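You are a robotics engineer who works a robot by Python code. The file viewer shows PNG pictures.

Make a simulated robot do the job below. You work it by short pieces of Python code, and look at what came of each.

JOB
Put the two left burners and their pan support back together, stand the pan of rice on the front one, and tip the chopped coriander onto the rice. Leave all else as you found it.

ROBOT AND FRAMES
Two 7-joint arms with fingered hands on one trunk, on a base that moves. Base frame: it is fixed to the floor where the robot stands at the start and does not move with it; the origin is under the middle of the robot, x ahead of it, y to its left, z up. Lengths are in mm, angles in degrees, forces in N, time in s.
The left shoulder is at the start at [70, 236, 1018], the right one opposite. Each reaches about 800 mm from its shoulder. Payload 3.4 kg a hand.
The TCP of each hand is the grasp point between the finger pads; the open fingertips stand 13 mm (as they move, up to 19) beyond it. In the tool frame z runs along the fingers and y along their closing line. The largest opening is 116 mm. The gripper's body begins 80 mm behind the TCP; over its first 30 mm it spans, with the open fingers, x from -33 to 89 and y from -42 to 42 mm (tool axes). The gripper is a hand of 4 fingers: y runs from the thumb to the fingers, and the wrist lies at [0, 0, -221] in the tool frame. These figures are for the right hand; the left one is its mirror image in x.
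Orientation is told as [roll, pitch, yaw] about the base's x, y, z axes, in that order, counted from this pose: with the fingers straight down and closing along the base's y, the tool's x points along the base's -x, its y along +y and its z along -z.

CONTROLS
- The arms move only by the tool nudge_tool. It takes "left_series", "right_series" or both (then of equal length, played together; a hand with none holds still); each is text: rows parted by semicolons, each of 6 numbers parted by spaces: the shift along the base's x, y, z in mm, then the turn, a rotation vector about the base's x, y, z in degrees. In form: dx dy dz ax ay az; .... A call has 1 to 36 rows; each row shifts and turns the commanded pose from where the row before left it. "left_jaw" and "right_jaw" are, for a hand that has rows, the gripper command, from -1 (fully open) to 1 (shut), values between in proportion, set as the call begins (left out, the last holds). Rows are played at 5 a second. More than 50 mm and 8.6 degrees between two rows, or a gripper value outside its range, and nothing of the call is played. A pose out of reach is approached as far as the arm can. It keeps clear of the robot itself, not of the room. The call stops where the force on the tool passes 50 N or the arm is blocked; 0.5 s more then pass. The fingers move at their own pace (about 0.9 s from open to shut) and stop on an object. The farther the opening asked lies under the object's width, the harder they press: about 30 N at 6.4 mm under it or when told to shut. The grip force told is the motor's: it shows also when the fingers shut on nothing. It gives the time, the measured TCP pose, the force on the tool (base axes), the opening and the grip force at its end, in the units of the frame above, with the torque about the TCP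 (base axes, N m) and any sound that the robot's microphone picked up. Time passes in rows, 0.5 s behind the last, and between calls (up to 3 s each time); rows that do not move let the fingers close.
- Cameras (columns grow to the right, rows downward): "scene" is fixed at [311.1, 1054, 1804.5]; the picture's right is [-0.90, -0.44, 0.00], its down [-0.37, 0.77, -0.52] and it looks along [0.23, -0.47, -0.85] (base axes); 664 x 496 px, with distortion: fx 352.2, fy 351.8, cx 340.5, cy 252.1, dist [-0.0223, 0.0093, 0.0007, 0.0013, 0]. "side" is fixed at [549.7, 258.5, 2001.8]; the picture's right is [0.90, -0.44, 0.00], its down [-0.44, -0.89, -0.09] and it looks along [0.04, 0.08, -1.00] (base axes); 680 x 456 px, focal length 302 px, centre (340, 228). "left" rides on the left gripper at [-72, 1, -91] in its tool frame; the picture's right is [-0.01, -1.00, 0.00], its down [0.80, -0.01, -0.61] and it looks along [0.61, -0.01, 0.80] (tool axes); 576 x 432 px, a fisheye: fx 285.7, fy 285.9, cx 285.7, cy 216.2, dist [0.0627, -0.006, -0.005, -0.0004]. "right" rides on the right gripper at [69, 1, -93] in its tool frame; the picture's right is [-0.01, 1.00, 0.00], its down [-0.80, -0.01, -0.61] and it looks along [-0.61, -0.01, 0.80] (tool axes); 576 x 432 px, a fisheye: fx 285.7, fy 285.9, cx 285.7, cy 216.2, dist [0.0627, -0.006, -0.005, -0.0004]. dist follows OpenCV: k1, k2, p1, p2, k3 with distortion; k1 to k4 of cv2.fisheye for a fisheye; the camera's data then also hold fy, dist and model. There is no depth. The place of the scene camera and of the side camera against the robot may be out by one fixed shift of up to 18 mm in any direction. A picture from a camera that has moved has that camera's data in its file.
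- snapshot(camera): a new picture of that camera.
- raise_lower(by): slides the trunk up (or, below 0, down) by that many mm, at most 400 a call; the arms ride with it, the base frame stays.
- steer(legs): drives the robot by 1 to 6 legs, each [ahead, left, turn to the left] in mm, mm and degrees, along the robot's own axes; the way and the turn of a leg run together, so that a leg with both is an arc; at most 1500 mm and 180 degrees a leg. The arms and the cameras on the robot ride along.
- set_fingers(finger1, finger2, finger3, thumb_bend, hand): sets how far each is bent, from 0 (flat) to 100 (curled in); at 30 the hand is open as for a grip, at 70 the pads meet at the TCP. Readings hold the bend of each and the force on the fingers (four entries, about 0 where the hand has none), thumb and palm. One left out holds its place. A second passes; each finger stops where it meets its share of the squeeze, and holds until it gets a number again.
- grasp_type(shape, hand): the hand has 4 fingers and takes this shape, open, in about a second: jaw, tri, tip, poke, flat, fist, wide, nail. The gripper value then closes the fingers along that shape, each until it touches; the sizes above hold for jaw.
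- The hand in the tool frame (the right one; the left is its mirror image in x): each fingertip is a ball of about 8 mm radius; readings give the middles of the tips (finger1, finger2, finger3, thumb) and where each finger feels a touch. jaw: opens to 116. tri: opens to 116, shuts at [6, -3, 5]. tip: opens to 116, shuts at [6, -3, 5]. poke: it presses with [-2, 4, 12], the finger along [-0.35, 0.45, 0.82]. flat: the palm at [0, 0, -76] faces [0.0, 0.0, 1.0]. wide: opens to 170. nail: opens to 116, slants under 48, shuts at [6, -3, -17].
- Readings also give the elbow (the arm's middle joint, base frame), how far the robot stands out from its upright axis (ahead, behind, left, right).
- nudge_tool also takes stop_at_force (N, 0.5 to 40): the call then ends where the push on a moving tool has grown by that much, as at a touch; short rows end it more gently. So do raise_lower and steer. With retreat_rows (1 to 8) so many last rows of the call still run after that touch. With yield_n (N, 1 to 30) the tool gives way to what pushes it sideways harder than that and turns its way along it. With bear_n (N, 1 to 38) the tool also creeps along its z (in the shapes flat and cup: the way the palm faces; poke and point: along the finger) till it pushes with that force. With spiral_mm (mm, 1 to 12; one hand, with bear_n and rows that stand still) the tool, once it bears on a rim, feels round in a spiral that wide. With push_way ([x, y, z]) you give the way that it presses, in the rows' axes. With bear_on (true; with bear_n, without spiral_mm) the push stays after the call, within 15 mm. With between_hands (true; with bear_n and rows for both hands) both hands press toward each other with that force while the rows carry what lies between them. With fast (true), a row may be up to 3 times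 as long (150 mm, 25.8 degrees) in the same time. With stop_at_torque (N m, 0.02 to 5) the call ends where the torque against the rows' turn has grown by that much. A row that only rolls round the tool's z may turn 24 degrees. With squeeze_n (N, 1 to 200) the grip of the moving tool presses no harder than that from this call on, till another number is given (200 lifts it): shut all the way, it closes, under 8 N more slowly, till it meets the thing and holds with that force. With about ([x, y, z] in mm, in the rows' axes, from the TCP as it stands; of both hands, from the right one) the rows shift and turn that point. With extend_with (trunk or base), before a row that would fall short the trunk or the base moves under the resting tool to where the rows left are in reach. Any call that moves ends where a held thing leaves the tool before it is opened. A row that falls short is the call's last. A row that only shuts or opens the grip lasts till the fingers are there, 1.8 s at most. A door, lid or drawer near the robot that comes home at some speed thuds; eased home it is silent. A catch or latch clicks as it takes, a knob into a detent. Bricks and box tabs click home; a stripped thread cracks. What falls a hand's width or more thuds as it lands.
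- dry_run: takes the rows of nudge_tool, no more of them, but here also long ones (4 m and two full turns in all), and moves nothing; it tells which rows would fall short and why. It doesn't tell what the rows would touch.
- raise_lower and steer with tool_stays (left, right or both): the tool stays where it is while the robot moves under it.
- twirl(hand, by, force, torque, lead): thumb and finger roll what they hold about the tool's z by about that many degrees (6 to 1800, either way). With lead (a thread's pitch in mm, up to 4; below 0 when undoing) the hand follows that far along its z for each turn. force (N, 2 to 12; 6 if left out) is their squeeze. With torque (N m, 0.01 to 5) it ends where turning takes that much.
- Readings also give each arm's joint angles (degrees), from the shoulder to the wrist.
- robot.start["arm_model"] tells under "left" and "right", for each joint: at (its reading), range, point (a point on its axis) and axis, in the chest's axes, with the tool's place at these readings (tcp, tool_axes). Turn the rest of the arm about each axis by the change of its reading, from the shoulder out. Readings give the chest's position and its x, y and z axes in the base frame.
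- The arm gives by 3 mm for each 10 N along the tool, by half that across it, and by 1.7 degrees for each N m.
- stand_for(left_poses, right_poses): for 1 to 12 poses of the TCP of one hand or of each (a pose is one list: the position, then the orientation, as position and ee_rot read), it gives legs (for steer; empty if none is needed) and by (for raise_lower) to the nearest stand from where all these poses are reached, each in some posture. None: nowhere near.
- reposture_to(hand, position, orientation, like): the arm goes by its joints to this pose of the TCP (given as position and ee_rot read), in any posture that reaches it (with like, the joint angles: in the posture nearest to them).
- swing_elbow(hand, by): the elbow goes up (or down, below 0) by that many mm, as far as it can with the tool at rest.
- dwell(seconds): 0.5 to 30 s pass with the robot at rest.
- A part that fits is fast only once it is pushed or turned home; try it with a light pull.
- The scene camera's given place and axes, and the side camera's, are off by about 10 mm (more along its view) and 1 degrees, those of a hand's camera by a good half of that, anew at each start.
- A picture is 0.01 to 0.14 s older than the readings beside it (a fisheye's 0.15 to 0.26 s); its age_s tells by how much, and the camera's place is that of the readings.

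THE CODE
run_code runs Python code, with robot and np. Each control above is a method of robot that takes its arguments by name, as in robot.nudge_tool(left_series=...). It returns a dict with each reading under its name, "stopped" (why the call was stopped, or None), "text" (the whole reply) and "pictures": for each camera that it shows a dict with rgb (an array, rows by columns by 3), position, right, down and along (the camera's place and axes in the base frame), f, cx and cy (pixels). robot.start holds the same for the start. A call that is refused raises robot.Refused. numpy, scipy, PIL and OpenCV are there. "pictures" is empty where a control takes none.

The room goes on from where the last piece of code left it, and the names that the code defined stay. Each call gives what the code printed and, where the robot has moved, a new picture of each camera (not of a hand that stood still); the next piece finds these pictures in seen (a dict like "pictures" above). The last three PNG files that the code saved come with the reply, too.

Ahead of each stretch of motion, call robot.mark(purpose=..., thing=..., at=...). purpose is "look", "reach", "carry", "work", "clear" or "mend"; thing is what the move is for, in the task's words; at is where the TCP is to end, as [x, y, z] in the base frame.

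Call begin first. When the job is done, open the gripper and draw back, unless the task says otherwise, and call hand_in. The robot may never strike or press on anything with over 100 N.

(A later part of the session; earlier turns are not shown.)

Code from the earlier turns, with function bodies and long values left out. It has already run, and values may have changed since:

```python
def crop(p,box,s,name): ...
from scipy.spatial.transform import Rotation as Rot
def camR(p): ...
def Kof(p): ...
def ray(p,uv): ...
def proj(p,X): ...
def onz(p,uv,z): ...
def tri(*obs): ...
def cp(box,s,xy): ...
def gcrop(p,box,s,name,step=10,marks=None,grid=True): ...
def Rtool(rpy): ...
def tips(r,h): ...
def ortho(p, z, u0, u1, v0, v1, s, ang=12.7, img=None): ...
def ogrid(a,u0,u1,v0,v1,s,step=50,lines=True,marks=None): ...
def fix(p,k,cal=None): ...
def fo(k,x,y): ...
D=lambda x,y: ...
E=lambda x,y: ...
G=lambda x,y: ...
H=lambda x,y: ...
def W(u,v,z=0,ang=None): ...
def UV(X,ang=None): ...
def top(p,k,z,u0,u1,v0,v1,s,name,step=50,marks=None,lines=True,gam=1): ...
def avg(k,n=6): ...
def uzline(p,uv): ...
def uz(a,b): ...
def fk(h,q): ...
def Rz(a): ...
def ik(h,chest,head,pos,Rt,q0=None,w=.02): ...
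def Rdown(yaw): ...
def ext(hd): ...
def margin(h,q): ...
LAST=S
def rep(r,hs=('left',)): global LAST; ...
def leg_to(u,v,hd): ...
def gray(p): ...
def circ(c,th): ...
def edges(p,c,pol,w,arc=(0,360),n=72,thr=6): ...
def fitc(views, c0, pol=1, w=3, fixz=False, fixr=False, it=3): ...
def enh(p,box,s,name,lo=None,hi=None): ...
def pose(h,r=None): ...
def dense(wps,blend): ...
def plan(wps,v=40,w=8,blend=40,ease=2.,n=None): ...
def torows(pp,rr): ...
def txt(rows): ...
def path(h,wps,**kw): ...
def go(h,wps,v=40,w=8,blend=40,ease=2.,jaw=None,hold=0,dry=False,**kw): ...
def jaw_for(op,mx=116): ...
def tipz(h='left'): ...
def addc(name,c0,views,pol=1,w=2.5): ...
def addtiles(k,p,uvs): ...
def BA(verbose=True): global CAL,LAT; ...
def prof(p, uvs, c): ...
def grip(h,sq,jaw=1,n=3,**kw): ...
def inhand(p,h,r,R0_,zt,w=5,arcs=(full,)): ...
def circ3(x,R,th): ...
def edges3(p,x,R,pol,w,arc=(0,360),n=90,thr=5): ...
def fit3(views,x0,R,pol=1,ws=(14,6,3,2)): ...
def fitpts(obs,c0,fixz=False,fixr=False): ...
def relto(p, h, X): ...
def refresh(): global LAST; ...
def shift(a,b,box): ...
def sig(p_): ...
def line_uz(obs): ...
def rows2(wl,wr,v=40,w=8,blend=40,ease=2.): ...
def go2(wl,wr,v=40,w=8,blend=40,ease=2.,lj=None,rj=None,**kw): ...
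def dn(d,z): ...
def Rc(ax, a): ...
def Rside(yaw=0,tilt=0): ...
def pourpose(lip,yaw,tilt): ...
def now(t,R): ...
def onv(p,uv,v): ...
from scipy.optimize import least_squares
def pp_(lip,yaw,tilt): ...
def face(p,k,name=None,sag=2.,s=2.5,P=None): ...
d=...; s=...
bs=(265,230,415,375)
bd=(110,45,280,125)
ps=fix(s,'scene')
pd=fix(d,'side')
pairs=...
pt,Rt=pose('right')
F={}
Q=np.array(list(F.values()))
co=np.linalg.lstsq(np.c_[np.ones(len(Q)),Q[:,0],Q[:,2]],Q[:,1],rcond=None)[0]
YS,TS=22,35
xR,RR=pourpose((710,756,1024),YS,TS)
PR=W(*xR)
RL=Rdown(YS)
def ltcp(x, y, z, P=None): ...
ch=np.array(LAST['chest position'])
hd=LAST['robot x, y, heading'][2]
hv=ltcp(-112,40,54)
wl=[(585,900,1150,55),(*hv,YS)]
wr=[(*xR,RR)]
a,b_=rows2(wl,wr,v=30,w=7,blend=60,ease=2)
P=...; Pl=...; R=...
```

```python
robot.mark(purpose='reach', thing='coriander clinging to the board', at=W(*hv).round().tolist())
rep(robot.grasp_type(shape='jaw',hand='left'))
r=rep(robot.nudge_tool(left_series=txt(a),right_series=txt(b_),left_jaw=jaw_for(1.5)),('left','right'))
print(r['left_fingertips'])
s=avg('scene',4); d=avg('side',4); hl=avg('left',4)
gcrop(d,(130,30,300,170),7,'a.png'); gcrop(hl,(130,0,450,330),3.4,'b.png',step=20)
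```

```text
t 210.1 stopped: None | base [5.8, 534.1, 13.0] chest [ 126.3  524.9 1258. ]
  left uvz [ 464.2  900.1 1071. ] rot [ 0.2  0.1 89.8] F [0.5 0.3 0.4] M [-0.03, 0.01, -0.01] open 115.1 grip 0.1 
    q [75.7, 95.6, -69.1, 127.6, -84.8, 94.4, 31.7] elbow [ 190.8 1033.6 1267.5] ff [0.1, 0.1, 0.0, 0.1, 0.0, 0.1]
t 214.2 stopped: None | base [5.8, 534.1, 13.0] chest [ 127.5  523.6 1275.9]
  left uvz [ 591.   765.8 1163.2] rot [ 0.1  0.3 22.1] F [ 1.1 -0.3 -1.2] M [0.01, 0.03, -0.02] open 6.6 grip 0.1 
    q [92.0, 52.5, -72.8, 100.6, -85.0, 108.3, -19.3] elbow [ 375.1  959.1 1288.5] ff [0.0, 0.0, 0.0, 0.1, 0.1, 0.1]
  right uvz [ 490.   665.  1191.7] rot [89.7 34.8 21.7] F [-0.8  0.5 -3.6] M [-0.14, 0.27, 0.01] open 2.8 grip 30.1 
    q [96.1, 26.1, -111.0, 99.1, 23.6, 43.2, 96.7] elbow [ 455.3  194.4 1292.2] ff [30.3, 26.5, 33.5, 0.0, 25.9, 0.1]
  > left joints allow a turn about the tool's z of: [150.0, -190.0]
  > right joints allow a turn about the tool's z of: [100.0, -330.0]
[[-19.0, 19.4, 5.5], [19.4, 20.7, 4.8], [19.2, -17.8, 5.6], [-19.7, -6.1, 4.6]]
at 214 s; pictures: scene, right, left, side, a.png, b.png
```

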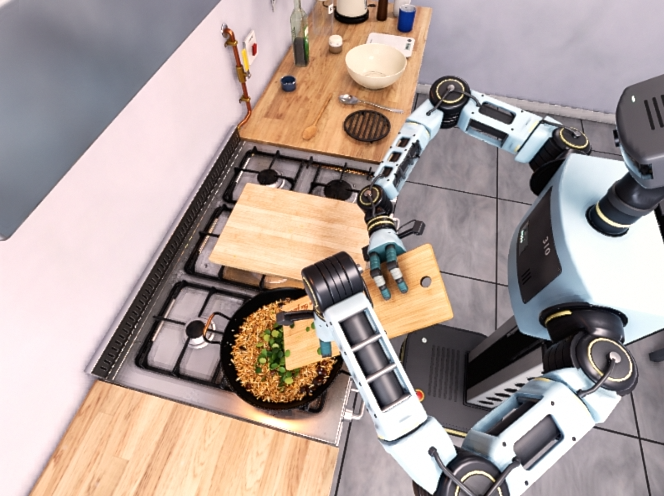

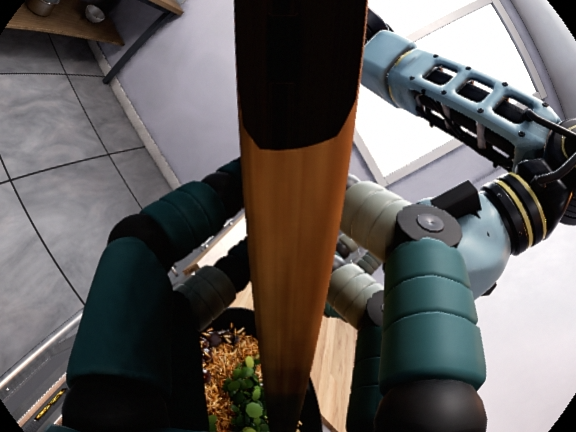

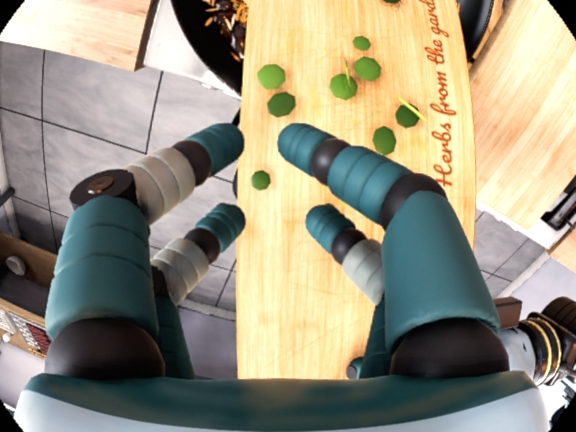

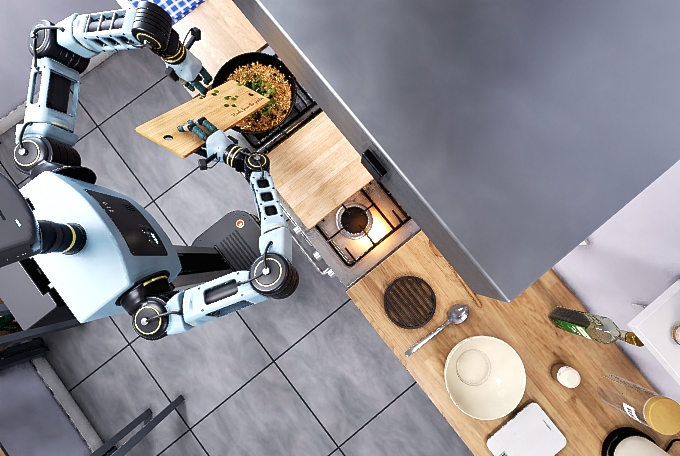

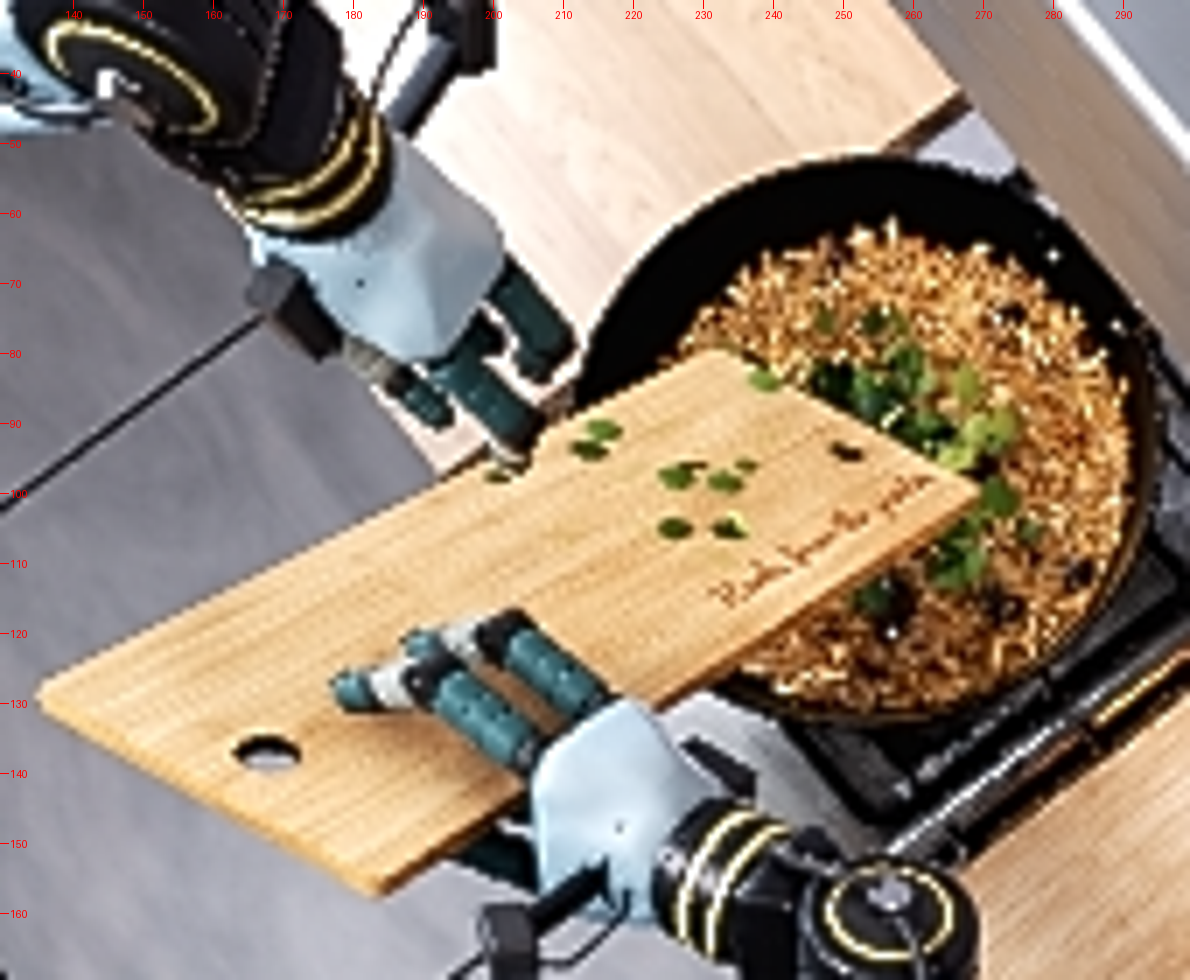

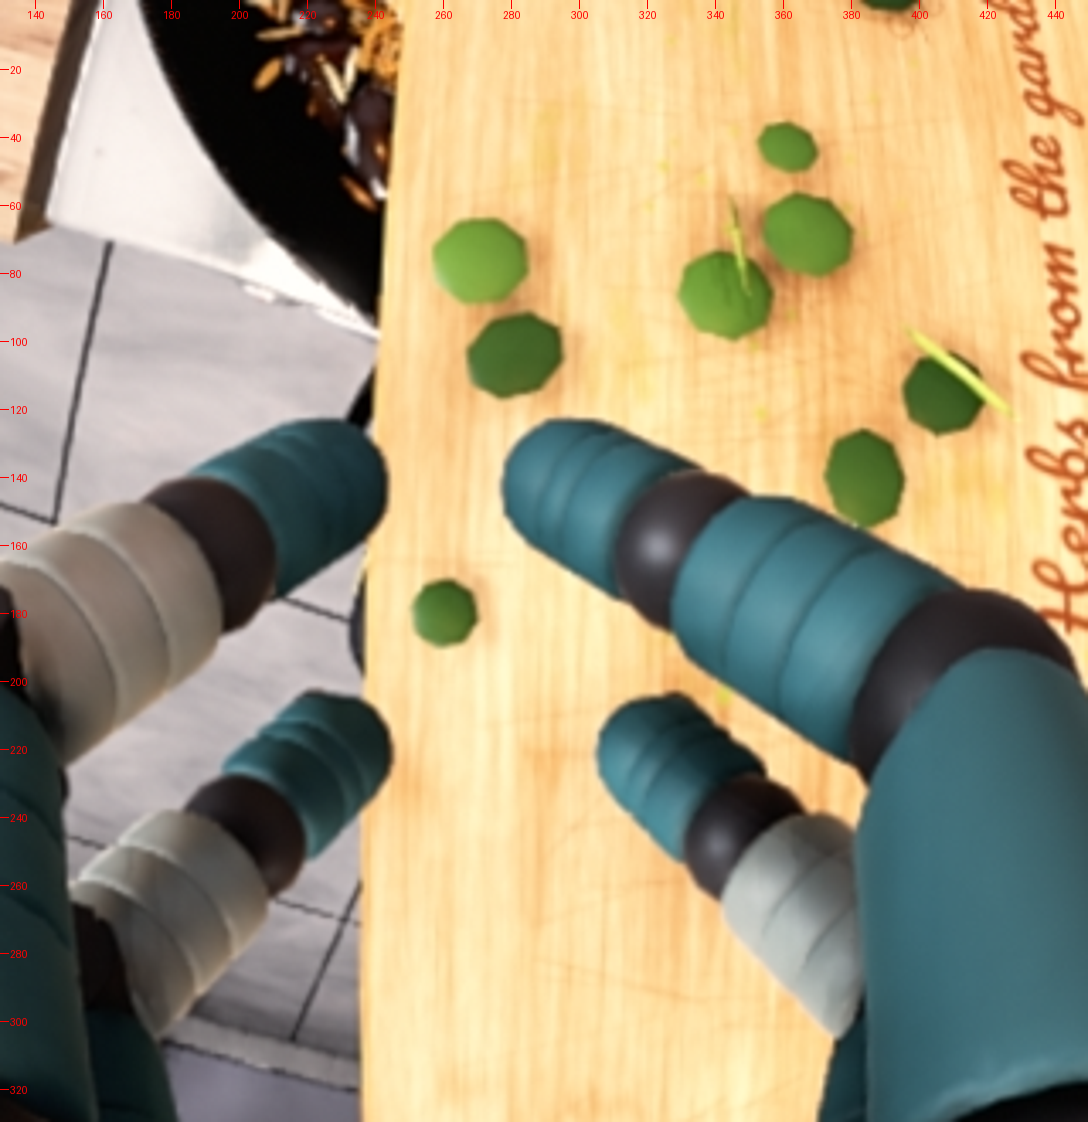

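```python
pl=fix(hl,'left'); pd=fix(d,'side'); bl=(130,0,450,330); bd=(130,30,300,170)
pairs={'L1':((445,612),(498,476)),'L2':((515,354),(589,450)),'L3':((480,260),(603,430)),'M1':((725,295),(677,476)),'M2':((808,234),(725,481)),'M4':((788,147),(746,466)),'R1':((864,477),(675,528)),'R2':((944,393),(729,528))}
pt,Rt=pose('right'); G={}
for k,(x,y) in pairs.items():
    X,e=tri((pl,cp(bl,3.4,x)),(pd,cp(bd,7,y))); G[k]=Rt.T@(X-pt); print(k,UV(X),e.round(1),G[k].round(1),F[k].round(1))
# board pose from the left picture alone (PnP on the known layout)
def fitboard(pl,obs,Fd):
    def f(c):
        Rb=Rot.from_rotvec(np.radians(c[3:])).as_matrix()
        return np.concatenate([proj(pl,pt+Rt@(Rb@np.array([Fd[k][0],5,Fd[k][2]])+c[:3]))-uv for k,uv in obs.items()])
    s_=least_squares(f,np.zeros(6)); return s_.x,s_.fun
c,res=fitboard(pl,{k:np.array(cp(bl,3.4,x)) for k,(x,y) in pairs.items()},F); print(c.round(1),res.round(1))
Rb=Rot.from_rotvec(np.radians(c[3:])).as_matrix()
for k in pairs: print(k,(Rb@np.array([F[k][0],5,F[k][2]])+c[:3]).round(1))
print(LAST['left_bend'], LAST['text'][:900])
```

```text
L1 [ 569.1  767.8 1115. ] [1. 1.] [-135.3    1.    66.3] [-133.     4.7   66. ]
L2 [ 607.1  771.1 1089.5] [1.2 1.2] [-179.8    0.8   55.3] [-176.8    6.3   54.8]
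L3 [ 617.8  782.3 1078.9] [1.4 1.4] [-197.5    0.2   61.8] [-195.9    3.6   60.5]
M1 [ 630.6  741.2 1083.8] [1.2 1.2] [-191.9    2.1   18.8] [-189.9    6.3   18.4]
M2 [ 646.4  730.8 1076.6] [1.4 1.4] [-205.     2.4    3.3] [-203.7    5.7    2.4]
M4 [ 658.9  738.3 1064.9] [1.5 1.5] [-223.5    0.9    5.7] [-220.     5.2    5.7]
R1 [ 615.6  709.5 1103.1] [1.5 1.5] [-159.9    3.2   -5. ] [-157.9    6.4   -5.6]
R2 [ 634.2  700.4 1094.7] [1.5 1.5] [-176.1    4.2  -20.5] [-173.     7.3  -20.5]
[-3.2  3.5 -1.   2.7  0.3  1.4] [-0.3  0.  -0.3  1.4  0.9 -0.6 -0.2 -0.6  0.4 -1.6 -0.4  0.9  0.5 -0.7 -0.6  1.2]
L1 [-135.9    2.1   65.7]
L2 [-179.7    1.6   54.7]
L3 [-198.8    0.9   60.5]
M1 [-193.     3.1   18.4]
M2 [-206.9    3.5    2.5]
M4 [-223.2    2.9    5.8]
R1 [-161.2    5.    -5.7]
R2 [-176.3    5.3  -20.6]
[62.0, 61.0, 63.0, 70.0] time: 214.2
left_position: [412.8, 874.9, 1163.2]
left_ee_rot: [0.1, 0.3, 34.5]
left_force: [1.1, -0.1, -1.2]
left_moment: [0.0, 0.03, -0.02]
left_opening: 6.6
left_grasp_force: 0.1
left_shape: jaw
left_bend: [62.0, 61.0, 63.0, 70.0]
left_finger forces: [0.0, 0.0, 0.0, 0.1, 0.1, 0.1]
left_fingertips: [[-19.0, 19.4, 5.5], [19.4, 20.7, 4.8], [19.2, -17.8, 5.6], [-19.7, -6.1, 4.6]]
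left_joint angles: [92.0, 52.5, -72.8, 100.6, -85.0, 108.3, -19.3]
left_elbow: [160.4, 1017.3, 1288.5]
right_position: [335.8, 754.7, 1191.7]
right_ee_rot: [89.7, 34.8, 34.1]
right_force: [-0.9, 0.3, -3.6]
right_moment: [-0.19, 0.23, 0.01]
right_opening: 2.8
right_grasp_force: 30.1
right_shape: jaw
right_bend: [69.0, 69.0, 70.0, 70.0]
right_finger forces: [30.3, 26.5, 33.5, 0.0, 25.9, 0.1]
right_fingertips: [[19.0, 9.6, 4.3], [-19.4, 9.3, 3.9], [-18.8, -8.4, 2.7], [18.8, -6.9, 3.7]]
right_touch: [[18.8, 5.9, 4.3]
at 214 s; pictures: none, as the robot has not moved
```

```python
PB=pose('right'); pt,Rt=PB
def facey(x,z): return 3.6+0.010*(x+190)-0.04*(z-5)
yl=Rt@np.array([0,-0.04,1.]); yl/=np.linalg.norm(yl)
zl=np.array([0,0,-1.]); zl-=yl*(zl@yl); zl/=np.linalg.norm(zl)
RLs=np.c_[np.cross(yl,zl),yl,zl]; print(np.degrees(Rot.from_matrix(RLs@Rdown(22).T).as_rotvec()))
def lw(x,z,gap):
    t=UV(pt+Rt@np.array([x,facey(x,z)+8+gap,z])-RLs@np.array([19,0,5.])); return (t[0],t[1],t[2],RLs)
w0=lw(-112,62,6); print(np.round(w0[:3]))
r=go('left',[w0],v=8,ease=1.5,jaw=1,hold=1)
print(r['left_fingertips'],r['left_bend'])
```

```text
[-1.7 -1.2  1.2]
[ 578.  768. 1146.]
t 216.0 stopped: None | base [5.8, 534.1, 13.0] chest [ 126.8  524.4 1280.7]
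  left uvz [ 580.9  768.7 1146.2] rot [-2.1  0.  22.9] F [0.3 0.3 0.2] M [-0.0, -0.01, 0.01] open 0.0 grip 29.6 
    q [90.5, 57.2, -74.8, 106.0, -84.8, 102.9, -18.1] elbow [ 361.   974.1 1290.1] ff [0.0, 0.0, 0.1, 0.0, 0.0, 0.1]
  > left joints allow a turn about the tool's z of: [150.0, -190.0]
[[-18.8, 6.7, 4.8], [19.0, 5.0, 4.0], [18.9, -3.9, 4.1], [-19.2, -2.0, 2.9]] [71.0, 71.0, 72.0, 70.0]
at 216 s; pictures: scene, left, side
```

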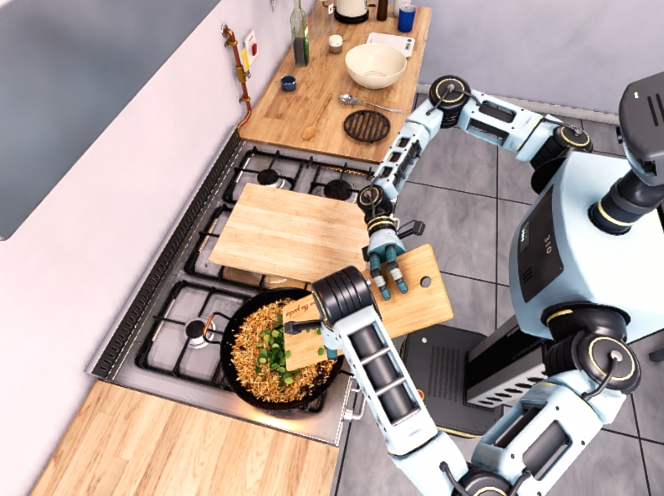

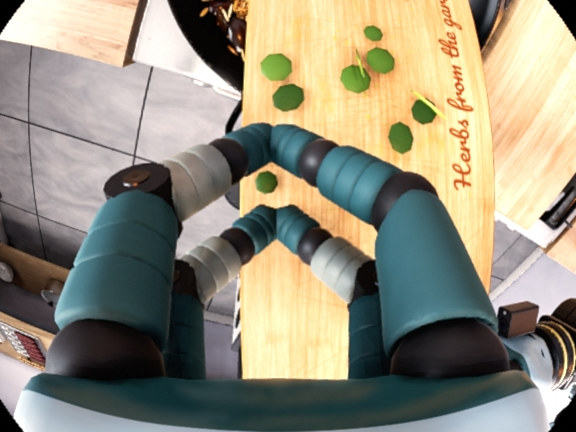

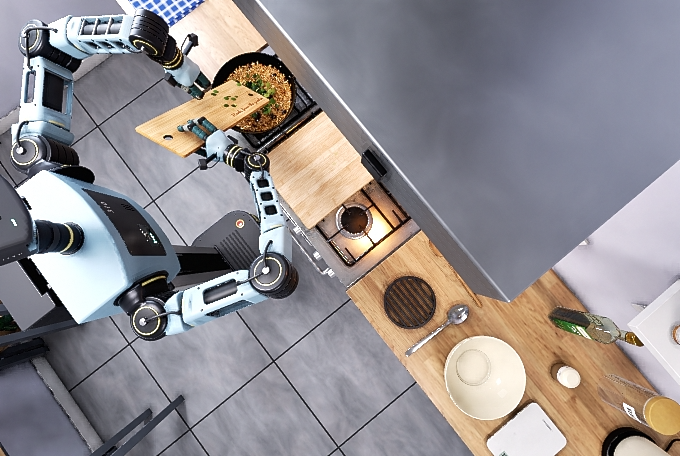

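```python
wp=[lw(-116,62,-4.5),lw(-200,61,-8),lw(-275,48,-11),lw(-296,45,-9),lw(-310,45,0)]
robot.mark(purpose='work', thing='coriander clinging to the board', at=W(*wp[-1][:3]).round().tolist())
r1=path('left',wp[:1],v=5,ease=1); r2=path('left',wp,v=15,blend=4,ease=2)
print(len(r2)); print(robot.dry_run(left_series=txt(r2))['text'])
r=rep(robot.nudge_tool(left_series=txt(r2)),('left','right'))
s=avg('scene',4); d=avg('side',4); hl=avg('left',4)
gcrop(d,(130,30,300,170),7,'a.png'); gcrop(hl,(130,0,450,380),3,'b.png',step=20)
```

```text
16
every row is in reach
left fingertips at the last pose, as now bent (base frame): [[551.0, 965.0, 1022.0], [522.0, 941.0, 1023.0], [527.0, 934.0, 1023.0], [557.0, 957.0, 1025.0]]
t 220.0 stopped: None | base [5.8, 534.1, 13.0] chest [ 127.6  524.9 1278.4]
  left uvz [ 731.2  810.6 1027.5] rot [-2.2 -0.4 23.4] F [0.1 0.8 0.4] M [-0.01, -0.01, 0.0] open 0.0 grip 29.9 
    q [82.3, 35.1, -80.8, 56.7, -96.7, 88.5, -46.1] elbow [ 427.9  896.8 1252.9] ff [0.0, 0.1, 0.1, 0.0, 0.1, 0.1]
  right uvz [ 490.5  664.4 1192. ] rot [90.  34.4 21.8] F [-0.2  0.7 -3.5] M [-0.07, 0.26, 0.0] open 2.9 grip 29.9 
    q [95.2, 26.0, -111.0, 98.8, 23.4, 43.4, 95.7] elbow [ 454.3  195.4 1290.1] ff [31.8, 26.3, 32.9, 0.1, 27.7, 0.2]
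  > left joints allow a turn about the tool's z of: [120.0, -220.0]
at 220 s; pictures: scene, left, side, a.png, b.png
```

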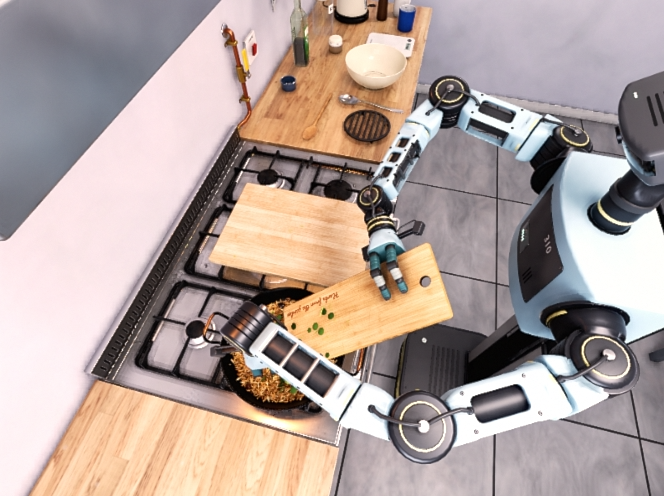

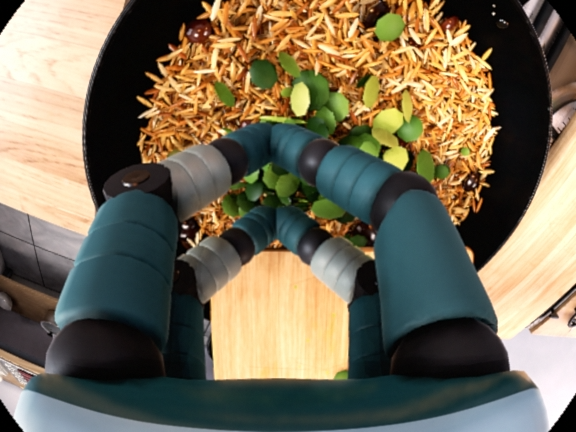

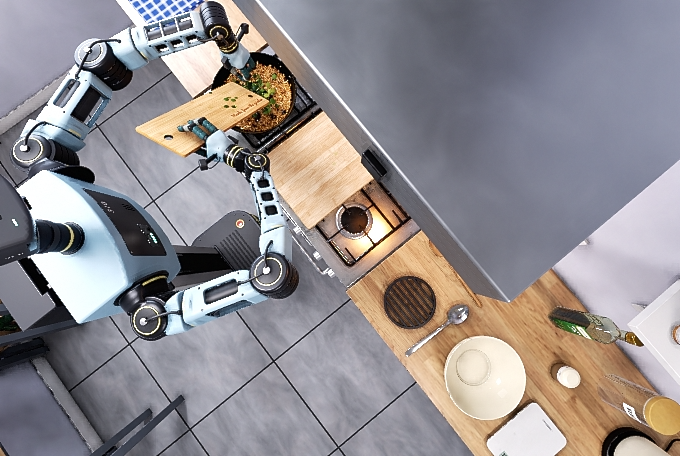

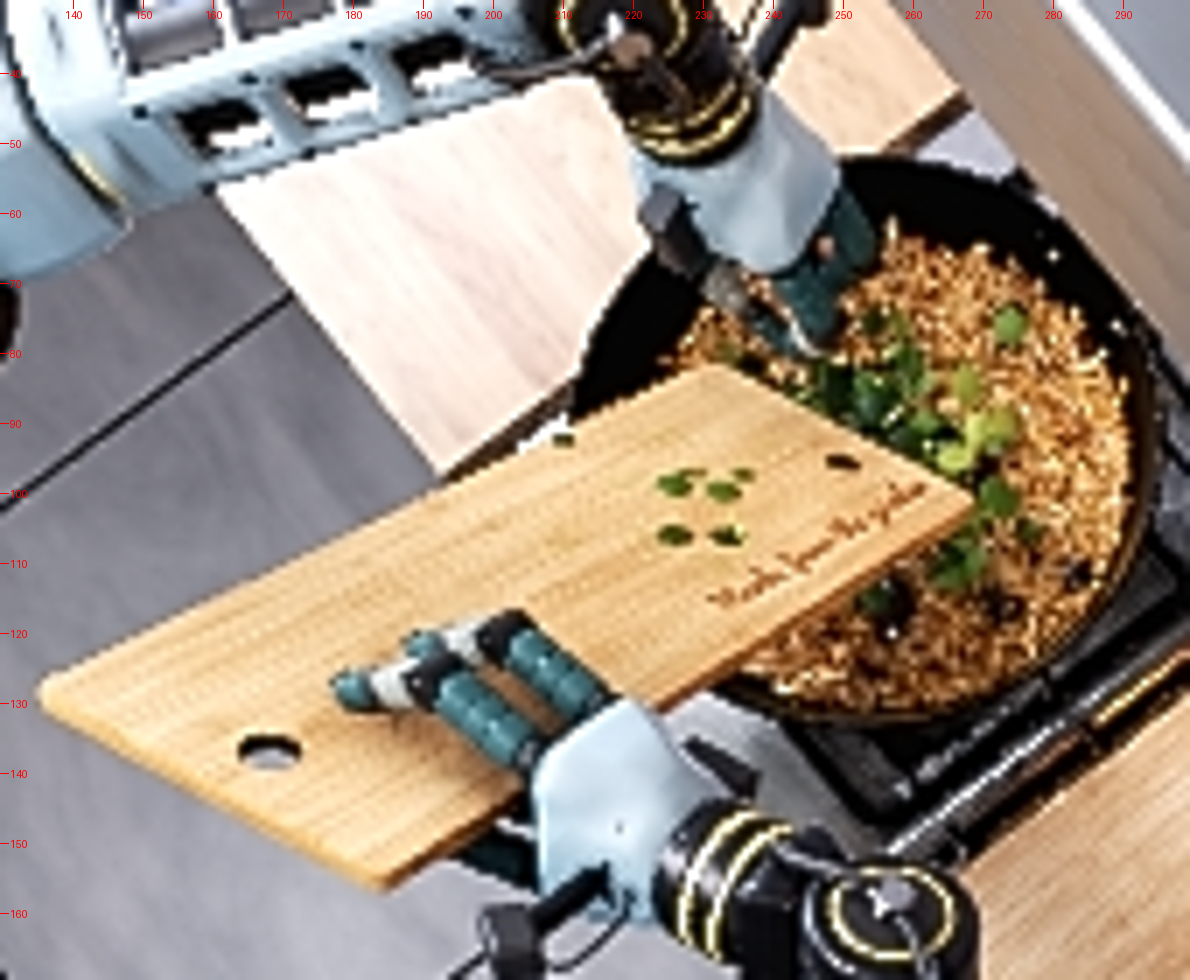

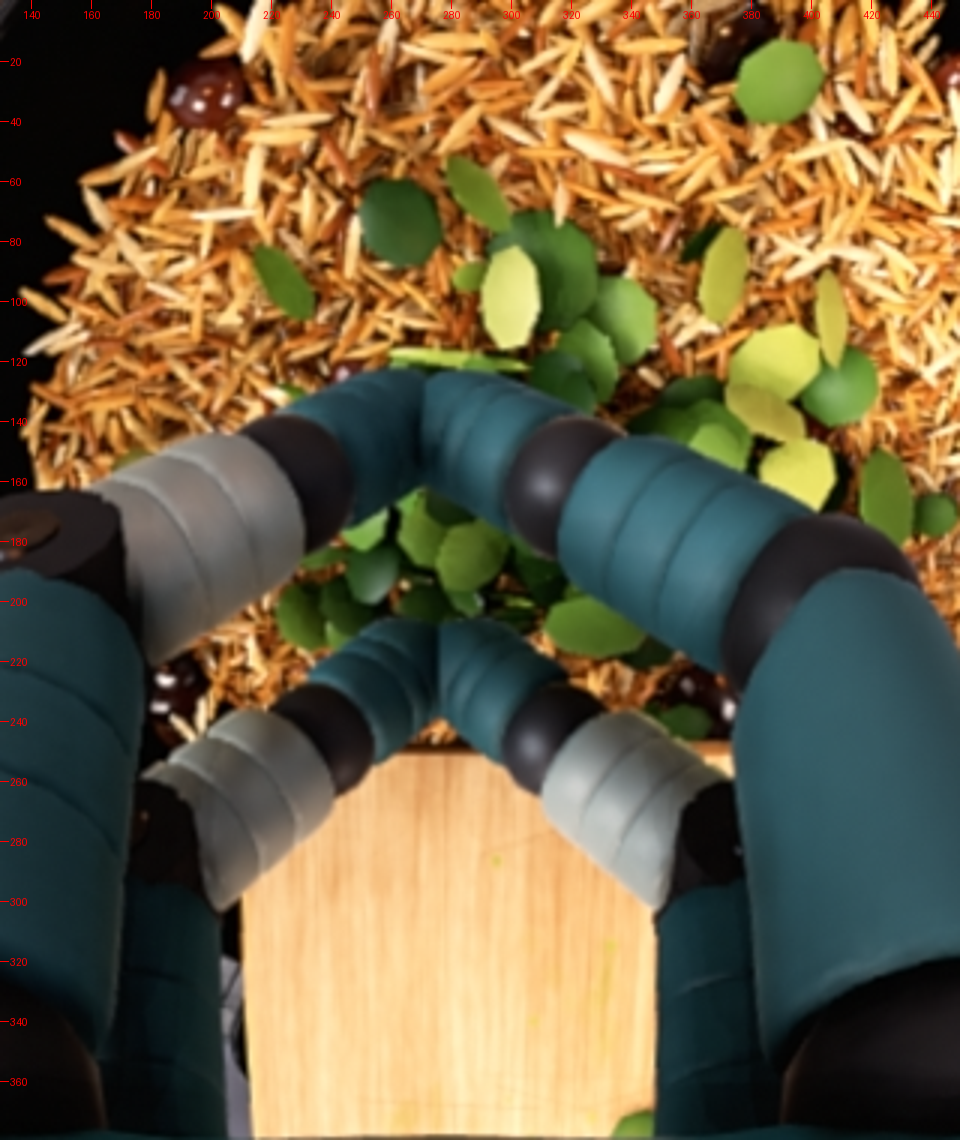

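```python
wp=[lw(-305,35,25),lw(-150,-10,25),lw(-138,-13,6)]
robot.mark(purpose='reach', thing='coriander clinging to the board', at=W(*wp[-1][:3]).round().tolist())
rows=path('left',wp,v=35,blend=20,ease=2); t=robot.dry_run(left_series=txt(rows))['text']; print(t)
if 'fall short' not in t:
    r=rep(robot.nudge_tool(left_series=txt(rows),left_jaw=jaw_for(4.5)),('left','right'))
    print(r['left_fingertips'],r['left_bend'])
    s=avg('scene',4); d=avg('side',4); hl=avg('left',4)
    gcrop(d,(130,30,300,170),7,'a.png'); gcrop(hl,(100,0,420,330),3.4,'b.png',step=20)
```

```text
every row is in reach
left fingertips at the last pose, as now bent (base frame): [[472.0, 841.0, 1128.0], [442.0, 818.0, 1129.0], [448.0, 810.0, 1130.0], [478.0, 834.0, 1130.0]]
t 222.2 stopped: None | base [5.8, 534.1, 13.0] chest [ 127.7  524.1 1276.1]
  left uvz [ 626.8  706.2 1136.5] rot [-2.1  0.1 22.9] F [-0.7 -0.3  0.5] M [0.02, 0.01, -0.01] open 4.9 grip 0.0 
    q [88.7, 41.4, -73.9, 92.9, -89.7, 103.2, -16.1] elbow [ 412.   921.6 1276.6] ff [0.0, 0.0, 0.0, 0.0, 0.0, 0.1]
  right uvz [ 490.5  664.2 1191. ] rot [90.1 34.4 21.8] F [ 0.5  0.3 -3.5] M [-0.11, 0.23, 0.0] open 2.9 grip 29.3 
    q [95.7, 26.1, -110.9, 98.9, 23.5, 43.4, 96.1] elbow [ 452.9  195.1 1291.5] ff [31.3, 26.5, 32.7, 0.0, 27.9, 0.1]
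  > left joints allow a turn about the tool's z of: [150.0, -190.0]
[[-19.3, 10.9, 4.2], [18.7, 9.8, 5.4], [19.4, -10.2, 3.6], [-18.5, -9.4, 3.7]] [68.0, 68.0, 69.0, 68.0]
at 222 s; pictures: scene, left, side, a.png, b.png
```

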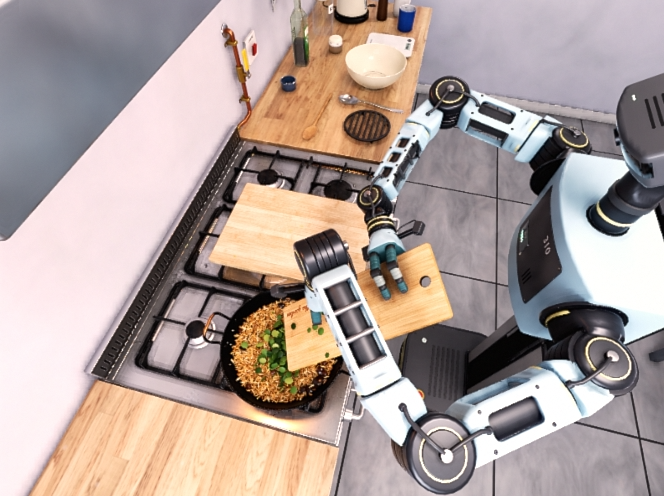

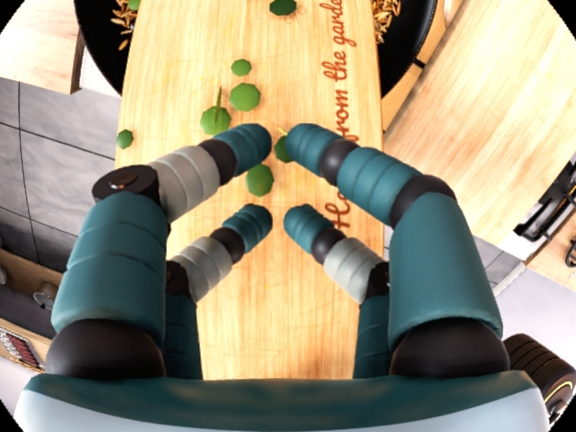

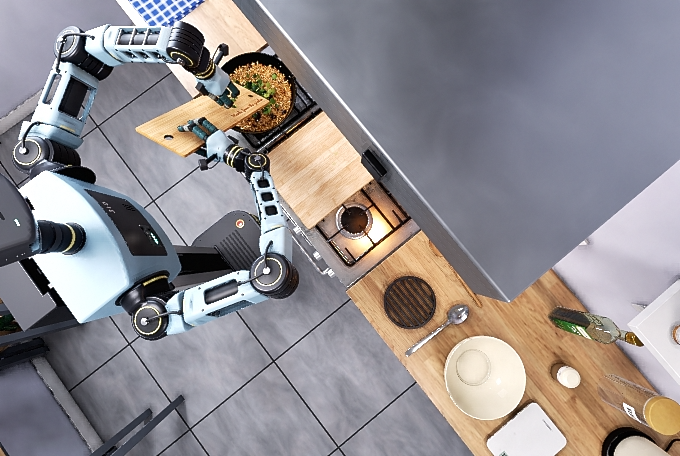

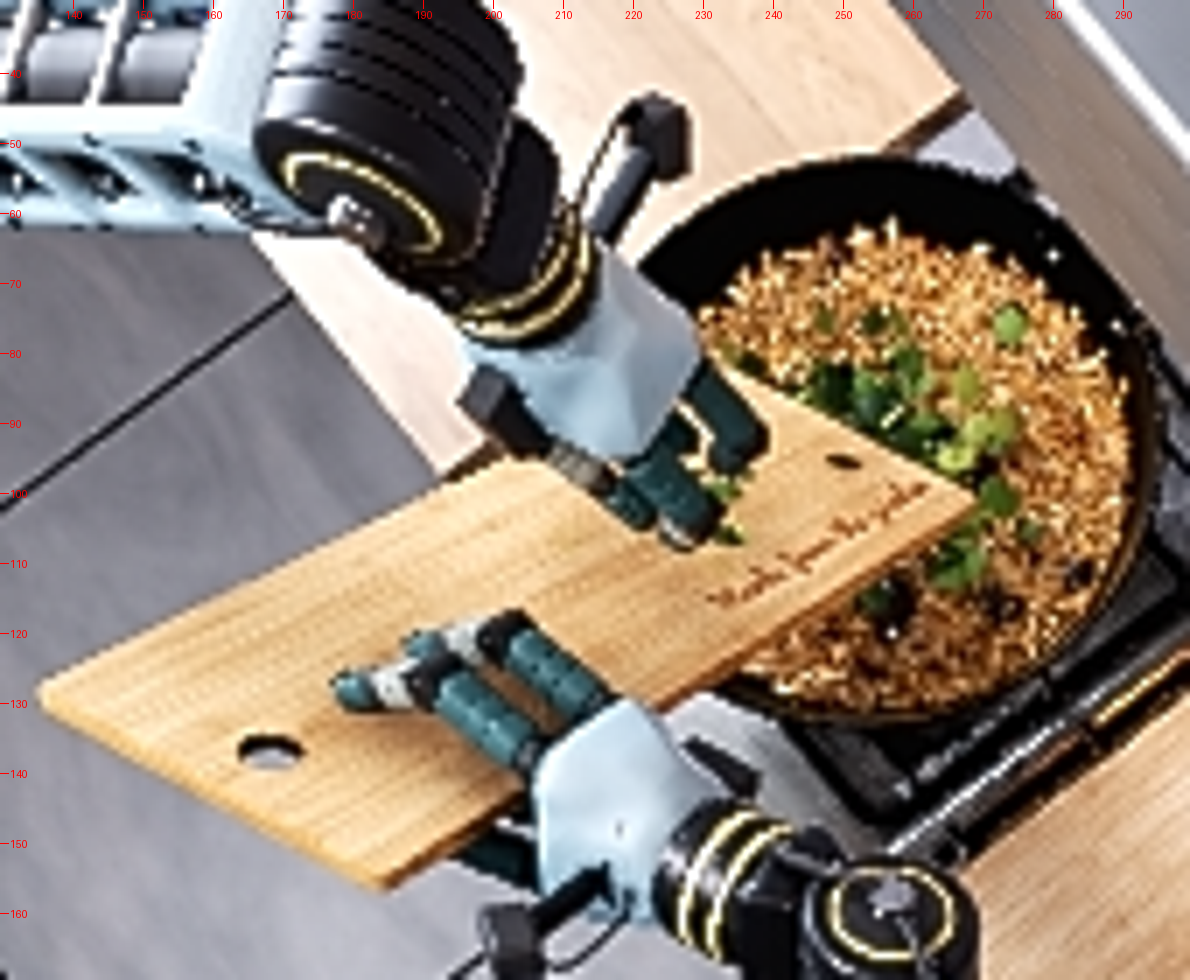

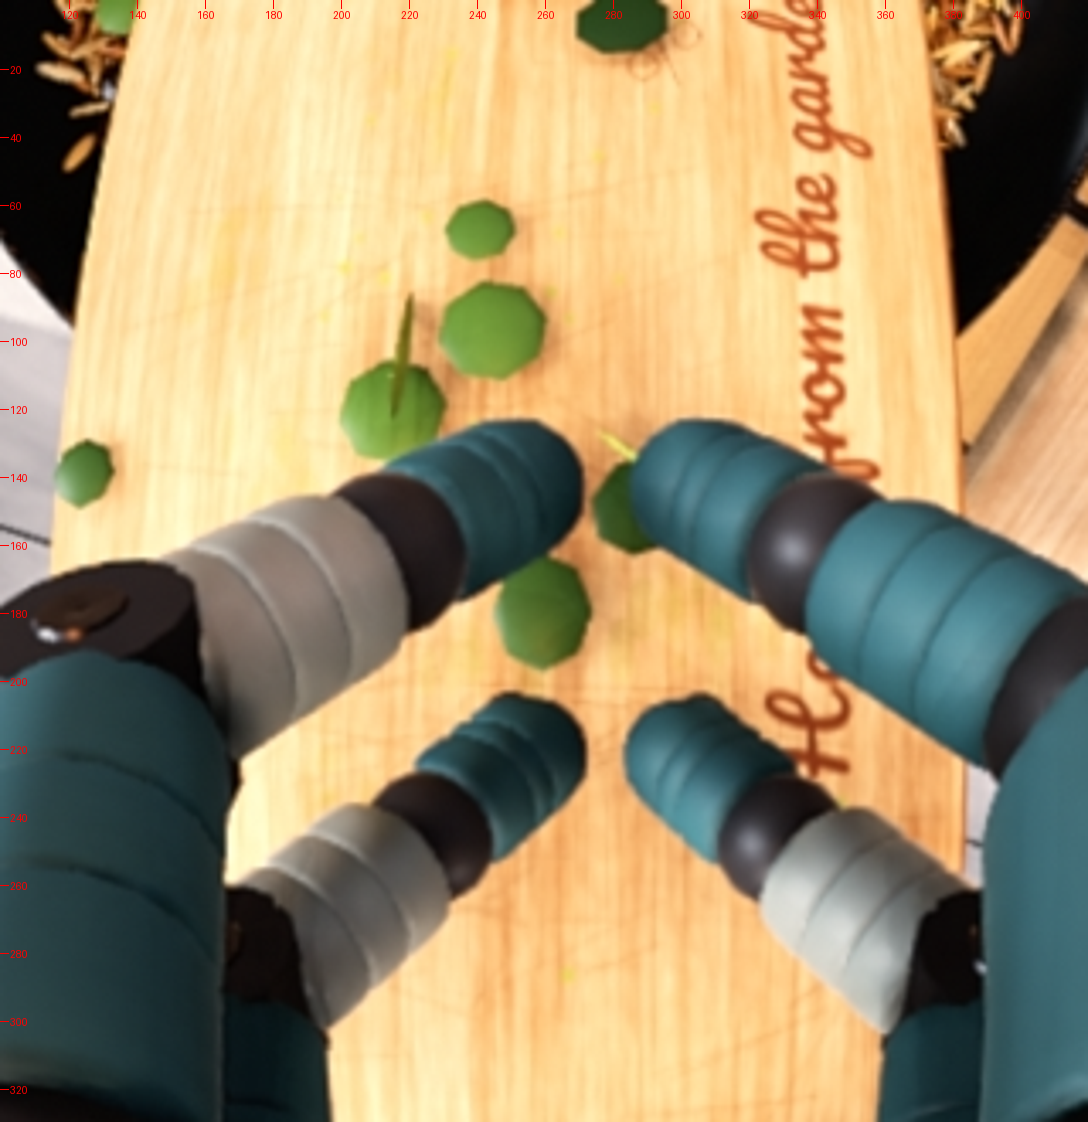

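```python
pl=fix(hl,'left'); pd=fix(d,'side'); bl=(100,0,420,330)
pt,Rt=PB
def onface(p,uv,fy):
    o=Rt.T@(p['position']-pt); dd=Rt.T@ray(p,np.array(uv,float))
    t_=100.
    for _ in range(8):
        X=o+dd*t_; t_+=(fy(X[0],X[2])-X[1])/dd[1]
    return o+dd*t_
for k,x,y in (('M4',(480,229),(740,475)),('R4',(622,20),(844,461)),('M2',(492,330),(723,490))):
    X,e=tri((pl,cp(bl,3.4,x)),(pd,cp(bd,7,y))); X=Rt.T@(X-pt); print(k,X.round(1),e.round(1),round(facey(X[0],X[2]),1))
f2=lambda x,z: facey(x,z)+0.022*x
for k,x in dict(M1=(392,410),M2=(492,330),M4=(480,229),R1=(543,611),R2=(637,507),R4=(622,20),L1=(85,473),edgeL=(58,470),edgeR=(963,480),edgeL0=(134,10),edgeR0=(922,10)).items():
    print(k,onface(pl,cp(bl,3.4,x),f2).round(1))
p_,R_=pose('left')
for t_ in LAST['left_fingertips'][1:3]: print('ball',(Rt.T@(p_+R_@np.array(t_)-pt)).round(1))
```

```text
M4 [-221.7   -4.2    7.1] [1.6 1.6] 3.2
R4 [-265.    -3.4  -16.6] [0.2 0.2] 3.7
M2 [-204.    -2.8    4. ] [0.8 0.8] 3.5
M1 [-191.1   -1.2   18.5]
M2 [-203.9   -1.     3.3]
M4 [-221.7   -1.6    5.8]
R1 [-159.5    0.8   -5.2]
R2 [-175.3    0.9  -19.2]
R4 [-264.3   -2.1  -16.7]
L1 [-183.8   -3.    71. ]
edgeL [-184.7   -3.3   76.4]
edgeR [-181.2    2.7  -70.4]
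edgeL0 [-277.2   -6.2   75.3]
edgeR0 [-271.7   -0.2  -70.6]
ball [-136.1   20.4   -3.2]
ball [-134.4   22.2  -23.1]
at 222 s; pictures: none, as the robot has not moved
```

```python
def facey(x,z): return 3.6+0.010*(x+190)-0.04*(z-5)+0.028*x
wp=[lw(-140,-12,-3.5),lw(-220,-12,-6),lw(-280,-13,-8),lw(-296,-13,-7),lw(-308,-13,0)]
robot.mark(purpose='work', thing='coriander clinging to the board', at=W(*wp[-1][:3]).round().tolist())
rows=path('left',wp,v=13,blend=4,ease=2)
# way back, planned from the end of the stroke
back=[wp[-1],lw(-305,-5,28),lw(-180,10,25),lw(-168,11,8)]
rb=torows(*plan([(W(*w_[:3]),w_[3]) for w_ in back],35,8,20,2.))
allr=np.r_[rows,rb]; t=robot.dry_run(left_series=txt(allr))['text']; print(len(allr),t)
if 'fall short' not in t:
    r=rep(robot.nudge_tool(left_series=txt(allr)),('left','right'))
    print(r['left_fingertips'],r['left_bend'])
    s=avg('scene',4); d=avg('side',4); hl=avg('left',4)
    gcrop(d,(130,30,300,170),7,'a.png'); gcrop(hl,(120,0,440,330),3.4,'b.png',step=20)
```

```text
24 every row is in reach
left fingertips at the last pose, as now bent (base frame): [[477.0, 876.0, 1106.0], [446.0, 854.0, 1105.0], [457.0, 838.0, 1107.0], [488.0, 860.0, 1107.0]]
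t 227.5 stopped: None | base [5.8, 534.1, 13.0] chest [ 127.6  524.2 1276.1]
  left uvz [ 641.6  735.2 1111.9] rot [-2.2 -0.2 23.5] F [-1.   0.2 -0.1] M [-0.02, -0.03, 0.02] open 4.6 grip 0.0 
    q [86.2, 44.4, -74.7, 90.8, -92.1, 100.4, -21.2] elbow [ 403.   936.8 1270.8] ff [0.1, 0.1, 0.0, 0.0, 0.0, 0.0]
  right uvz [ 490.6  664.3 1191. ] rot [90.1 34.4 21.8] F [ 0.2  0.4 -3.2] M [-0.1, 0.24, 0.0] open 3.1 grip 29.9 
    q [95.6, 26.1, -110.9, 98.9, 23.5, 43.4, 96.1] elbow [ 451.5  194.7 1293.5] ff [31.0, 26.4, 33.1, 0.0, 27.0, 0.0]
  > left joints allow a turn about the tool's z of: [150.0, -190.0]
[[-19.3, 10.9, 4.2], [18.7, 9.8, 5.4], [19.4, -10.2, 3.6], [-18.5, -9.4, 3.7]] [68.0, 68.0, 69.0, 68.0]
at 228 s; pictures: scene, left, side, a.png, b.png
```

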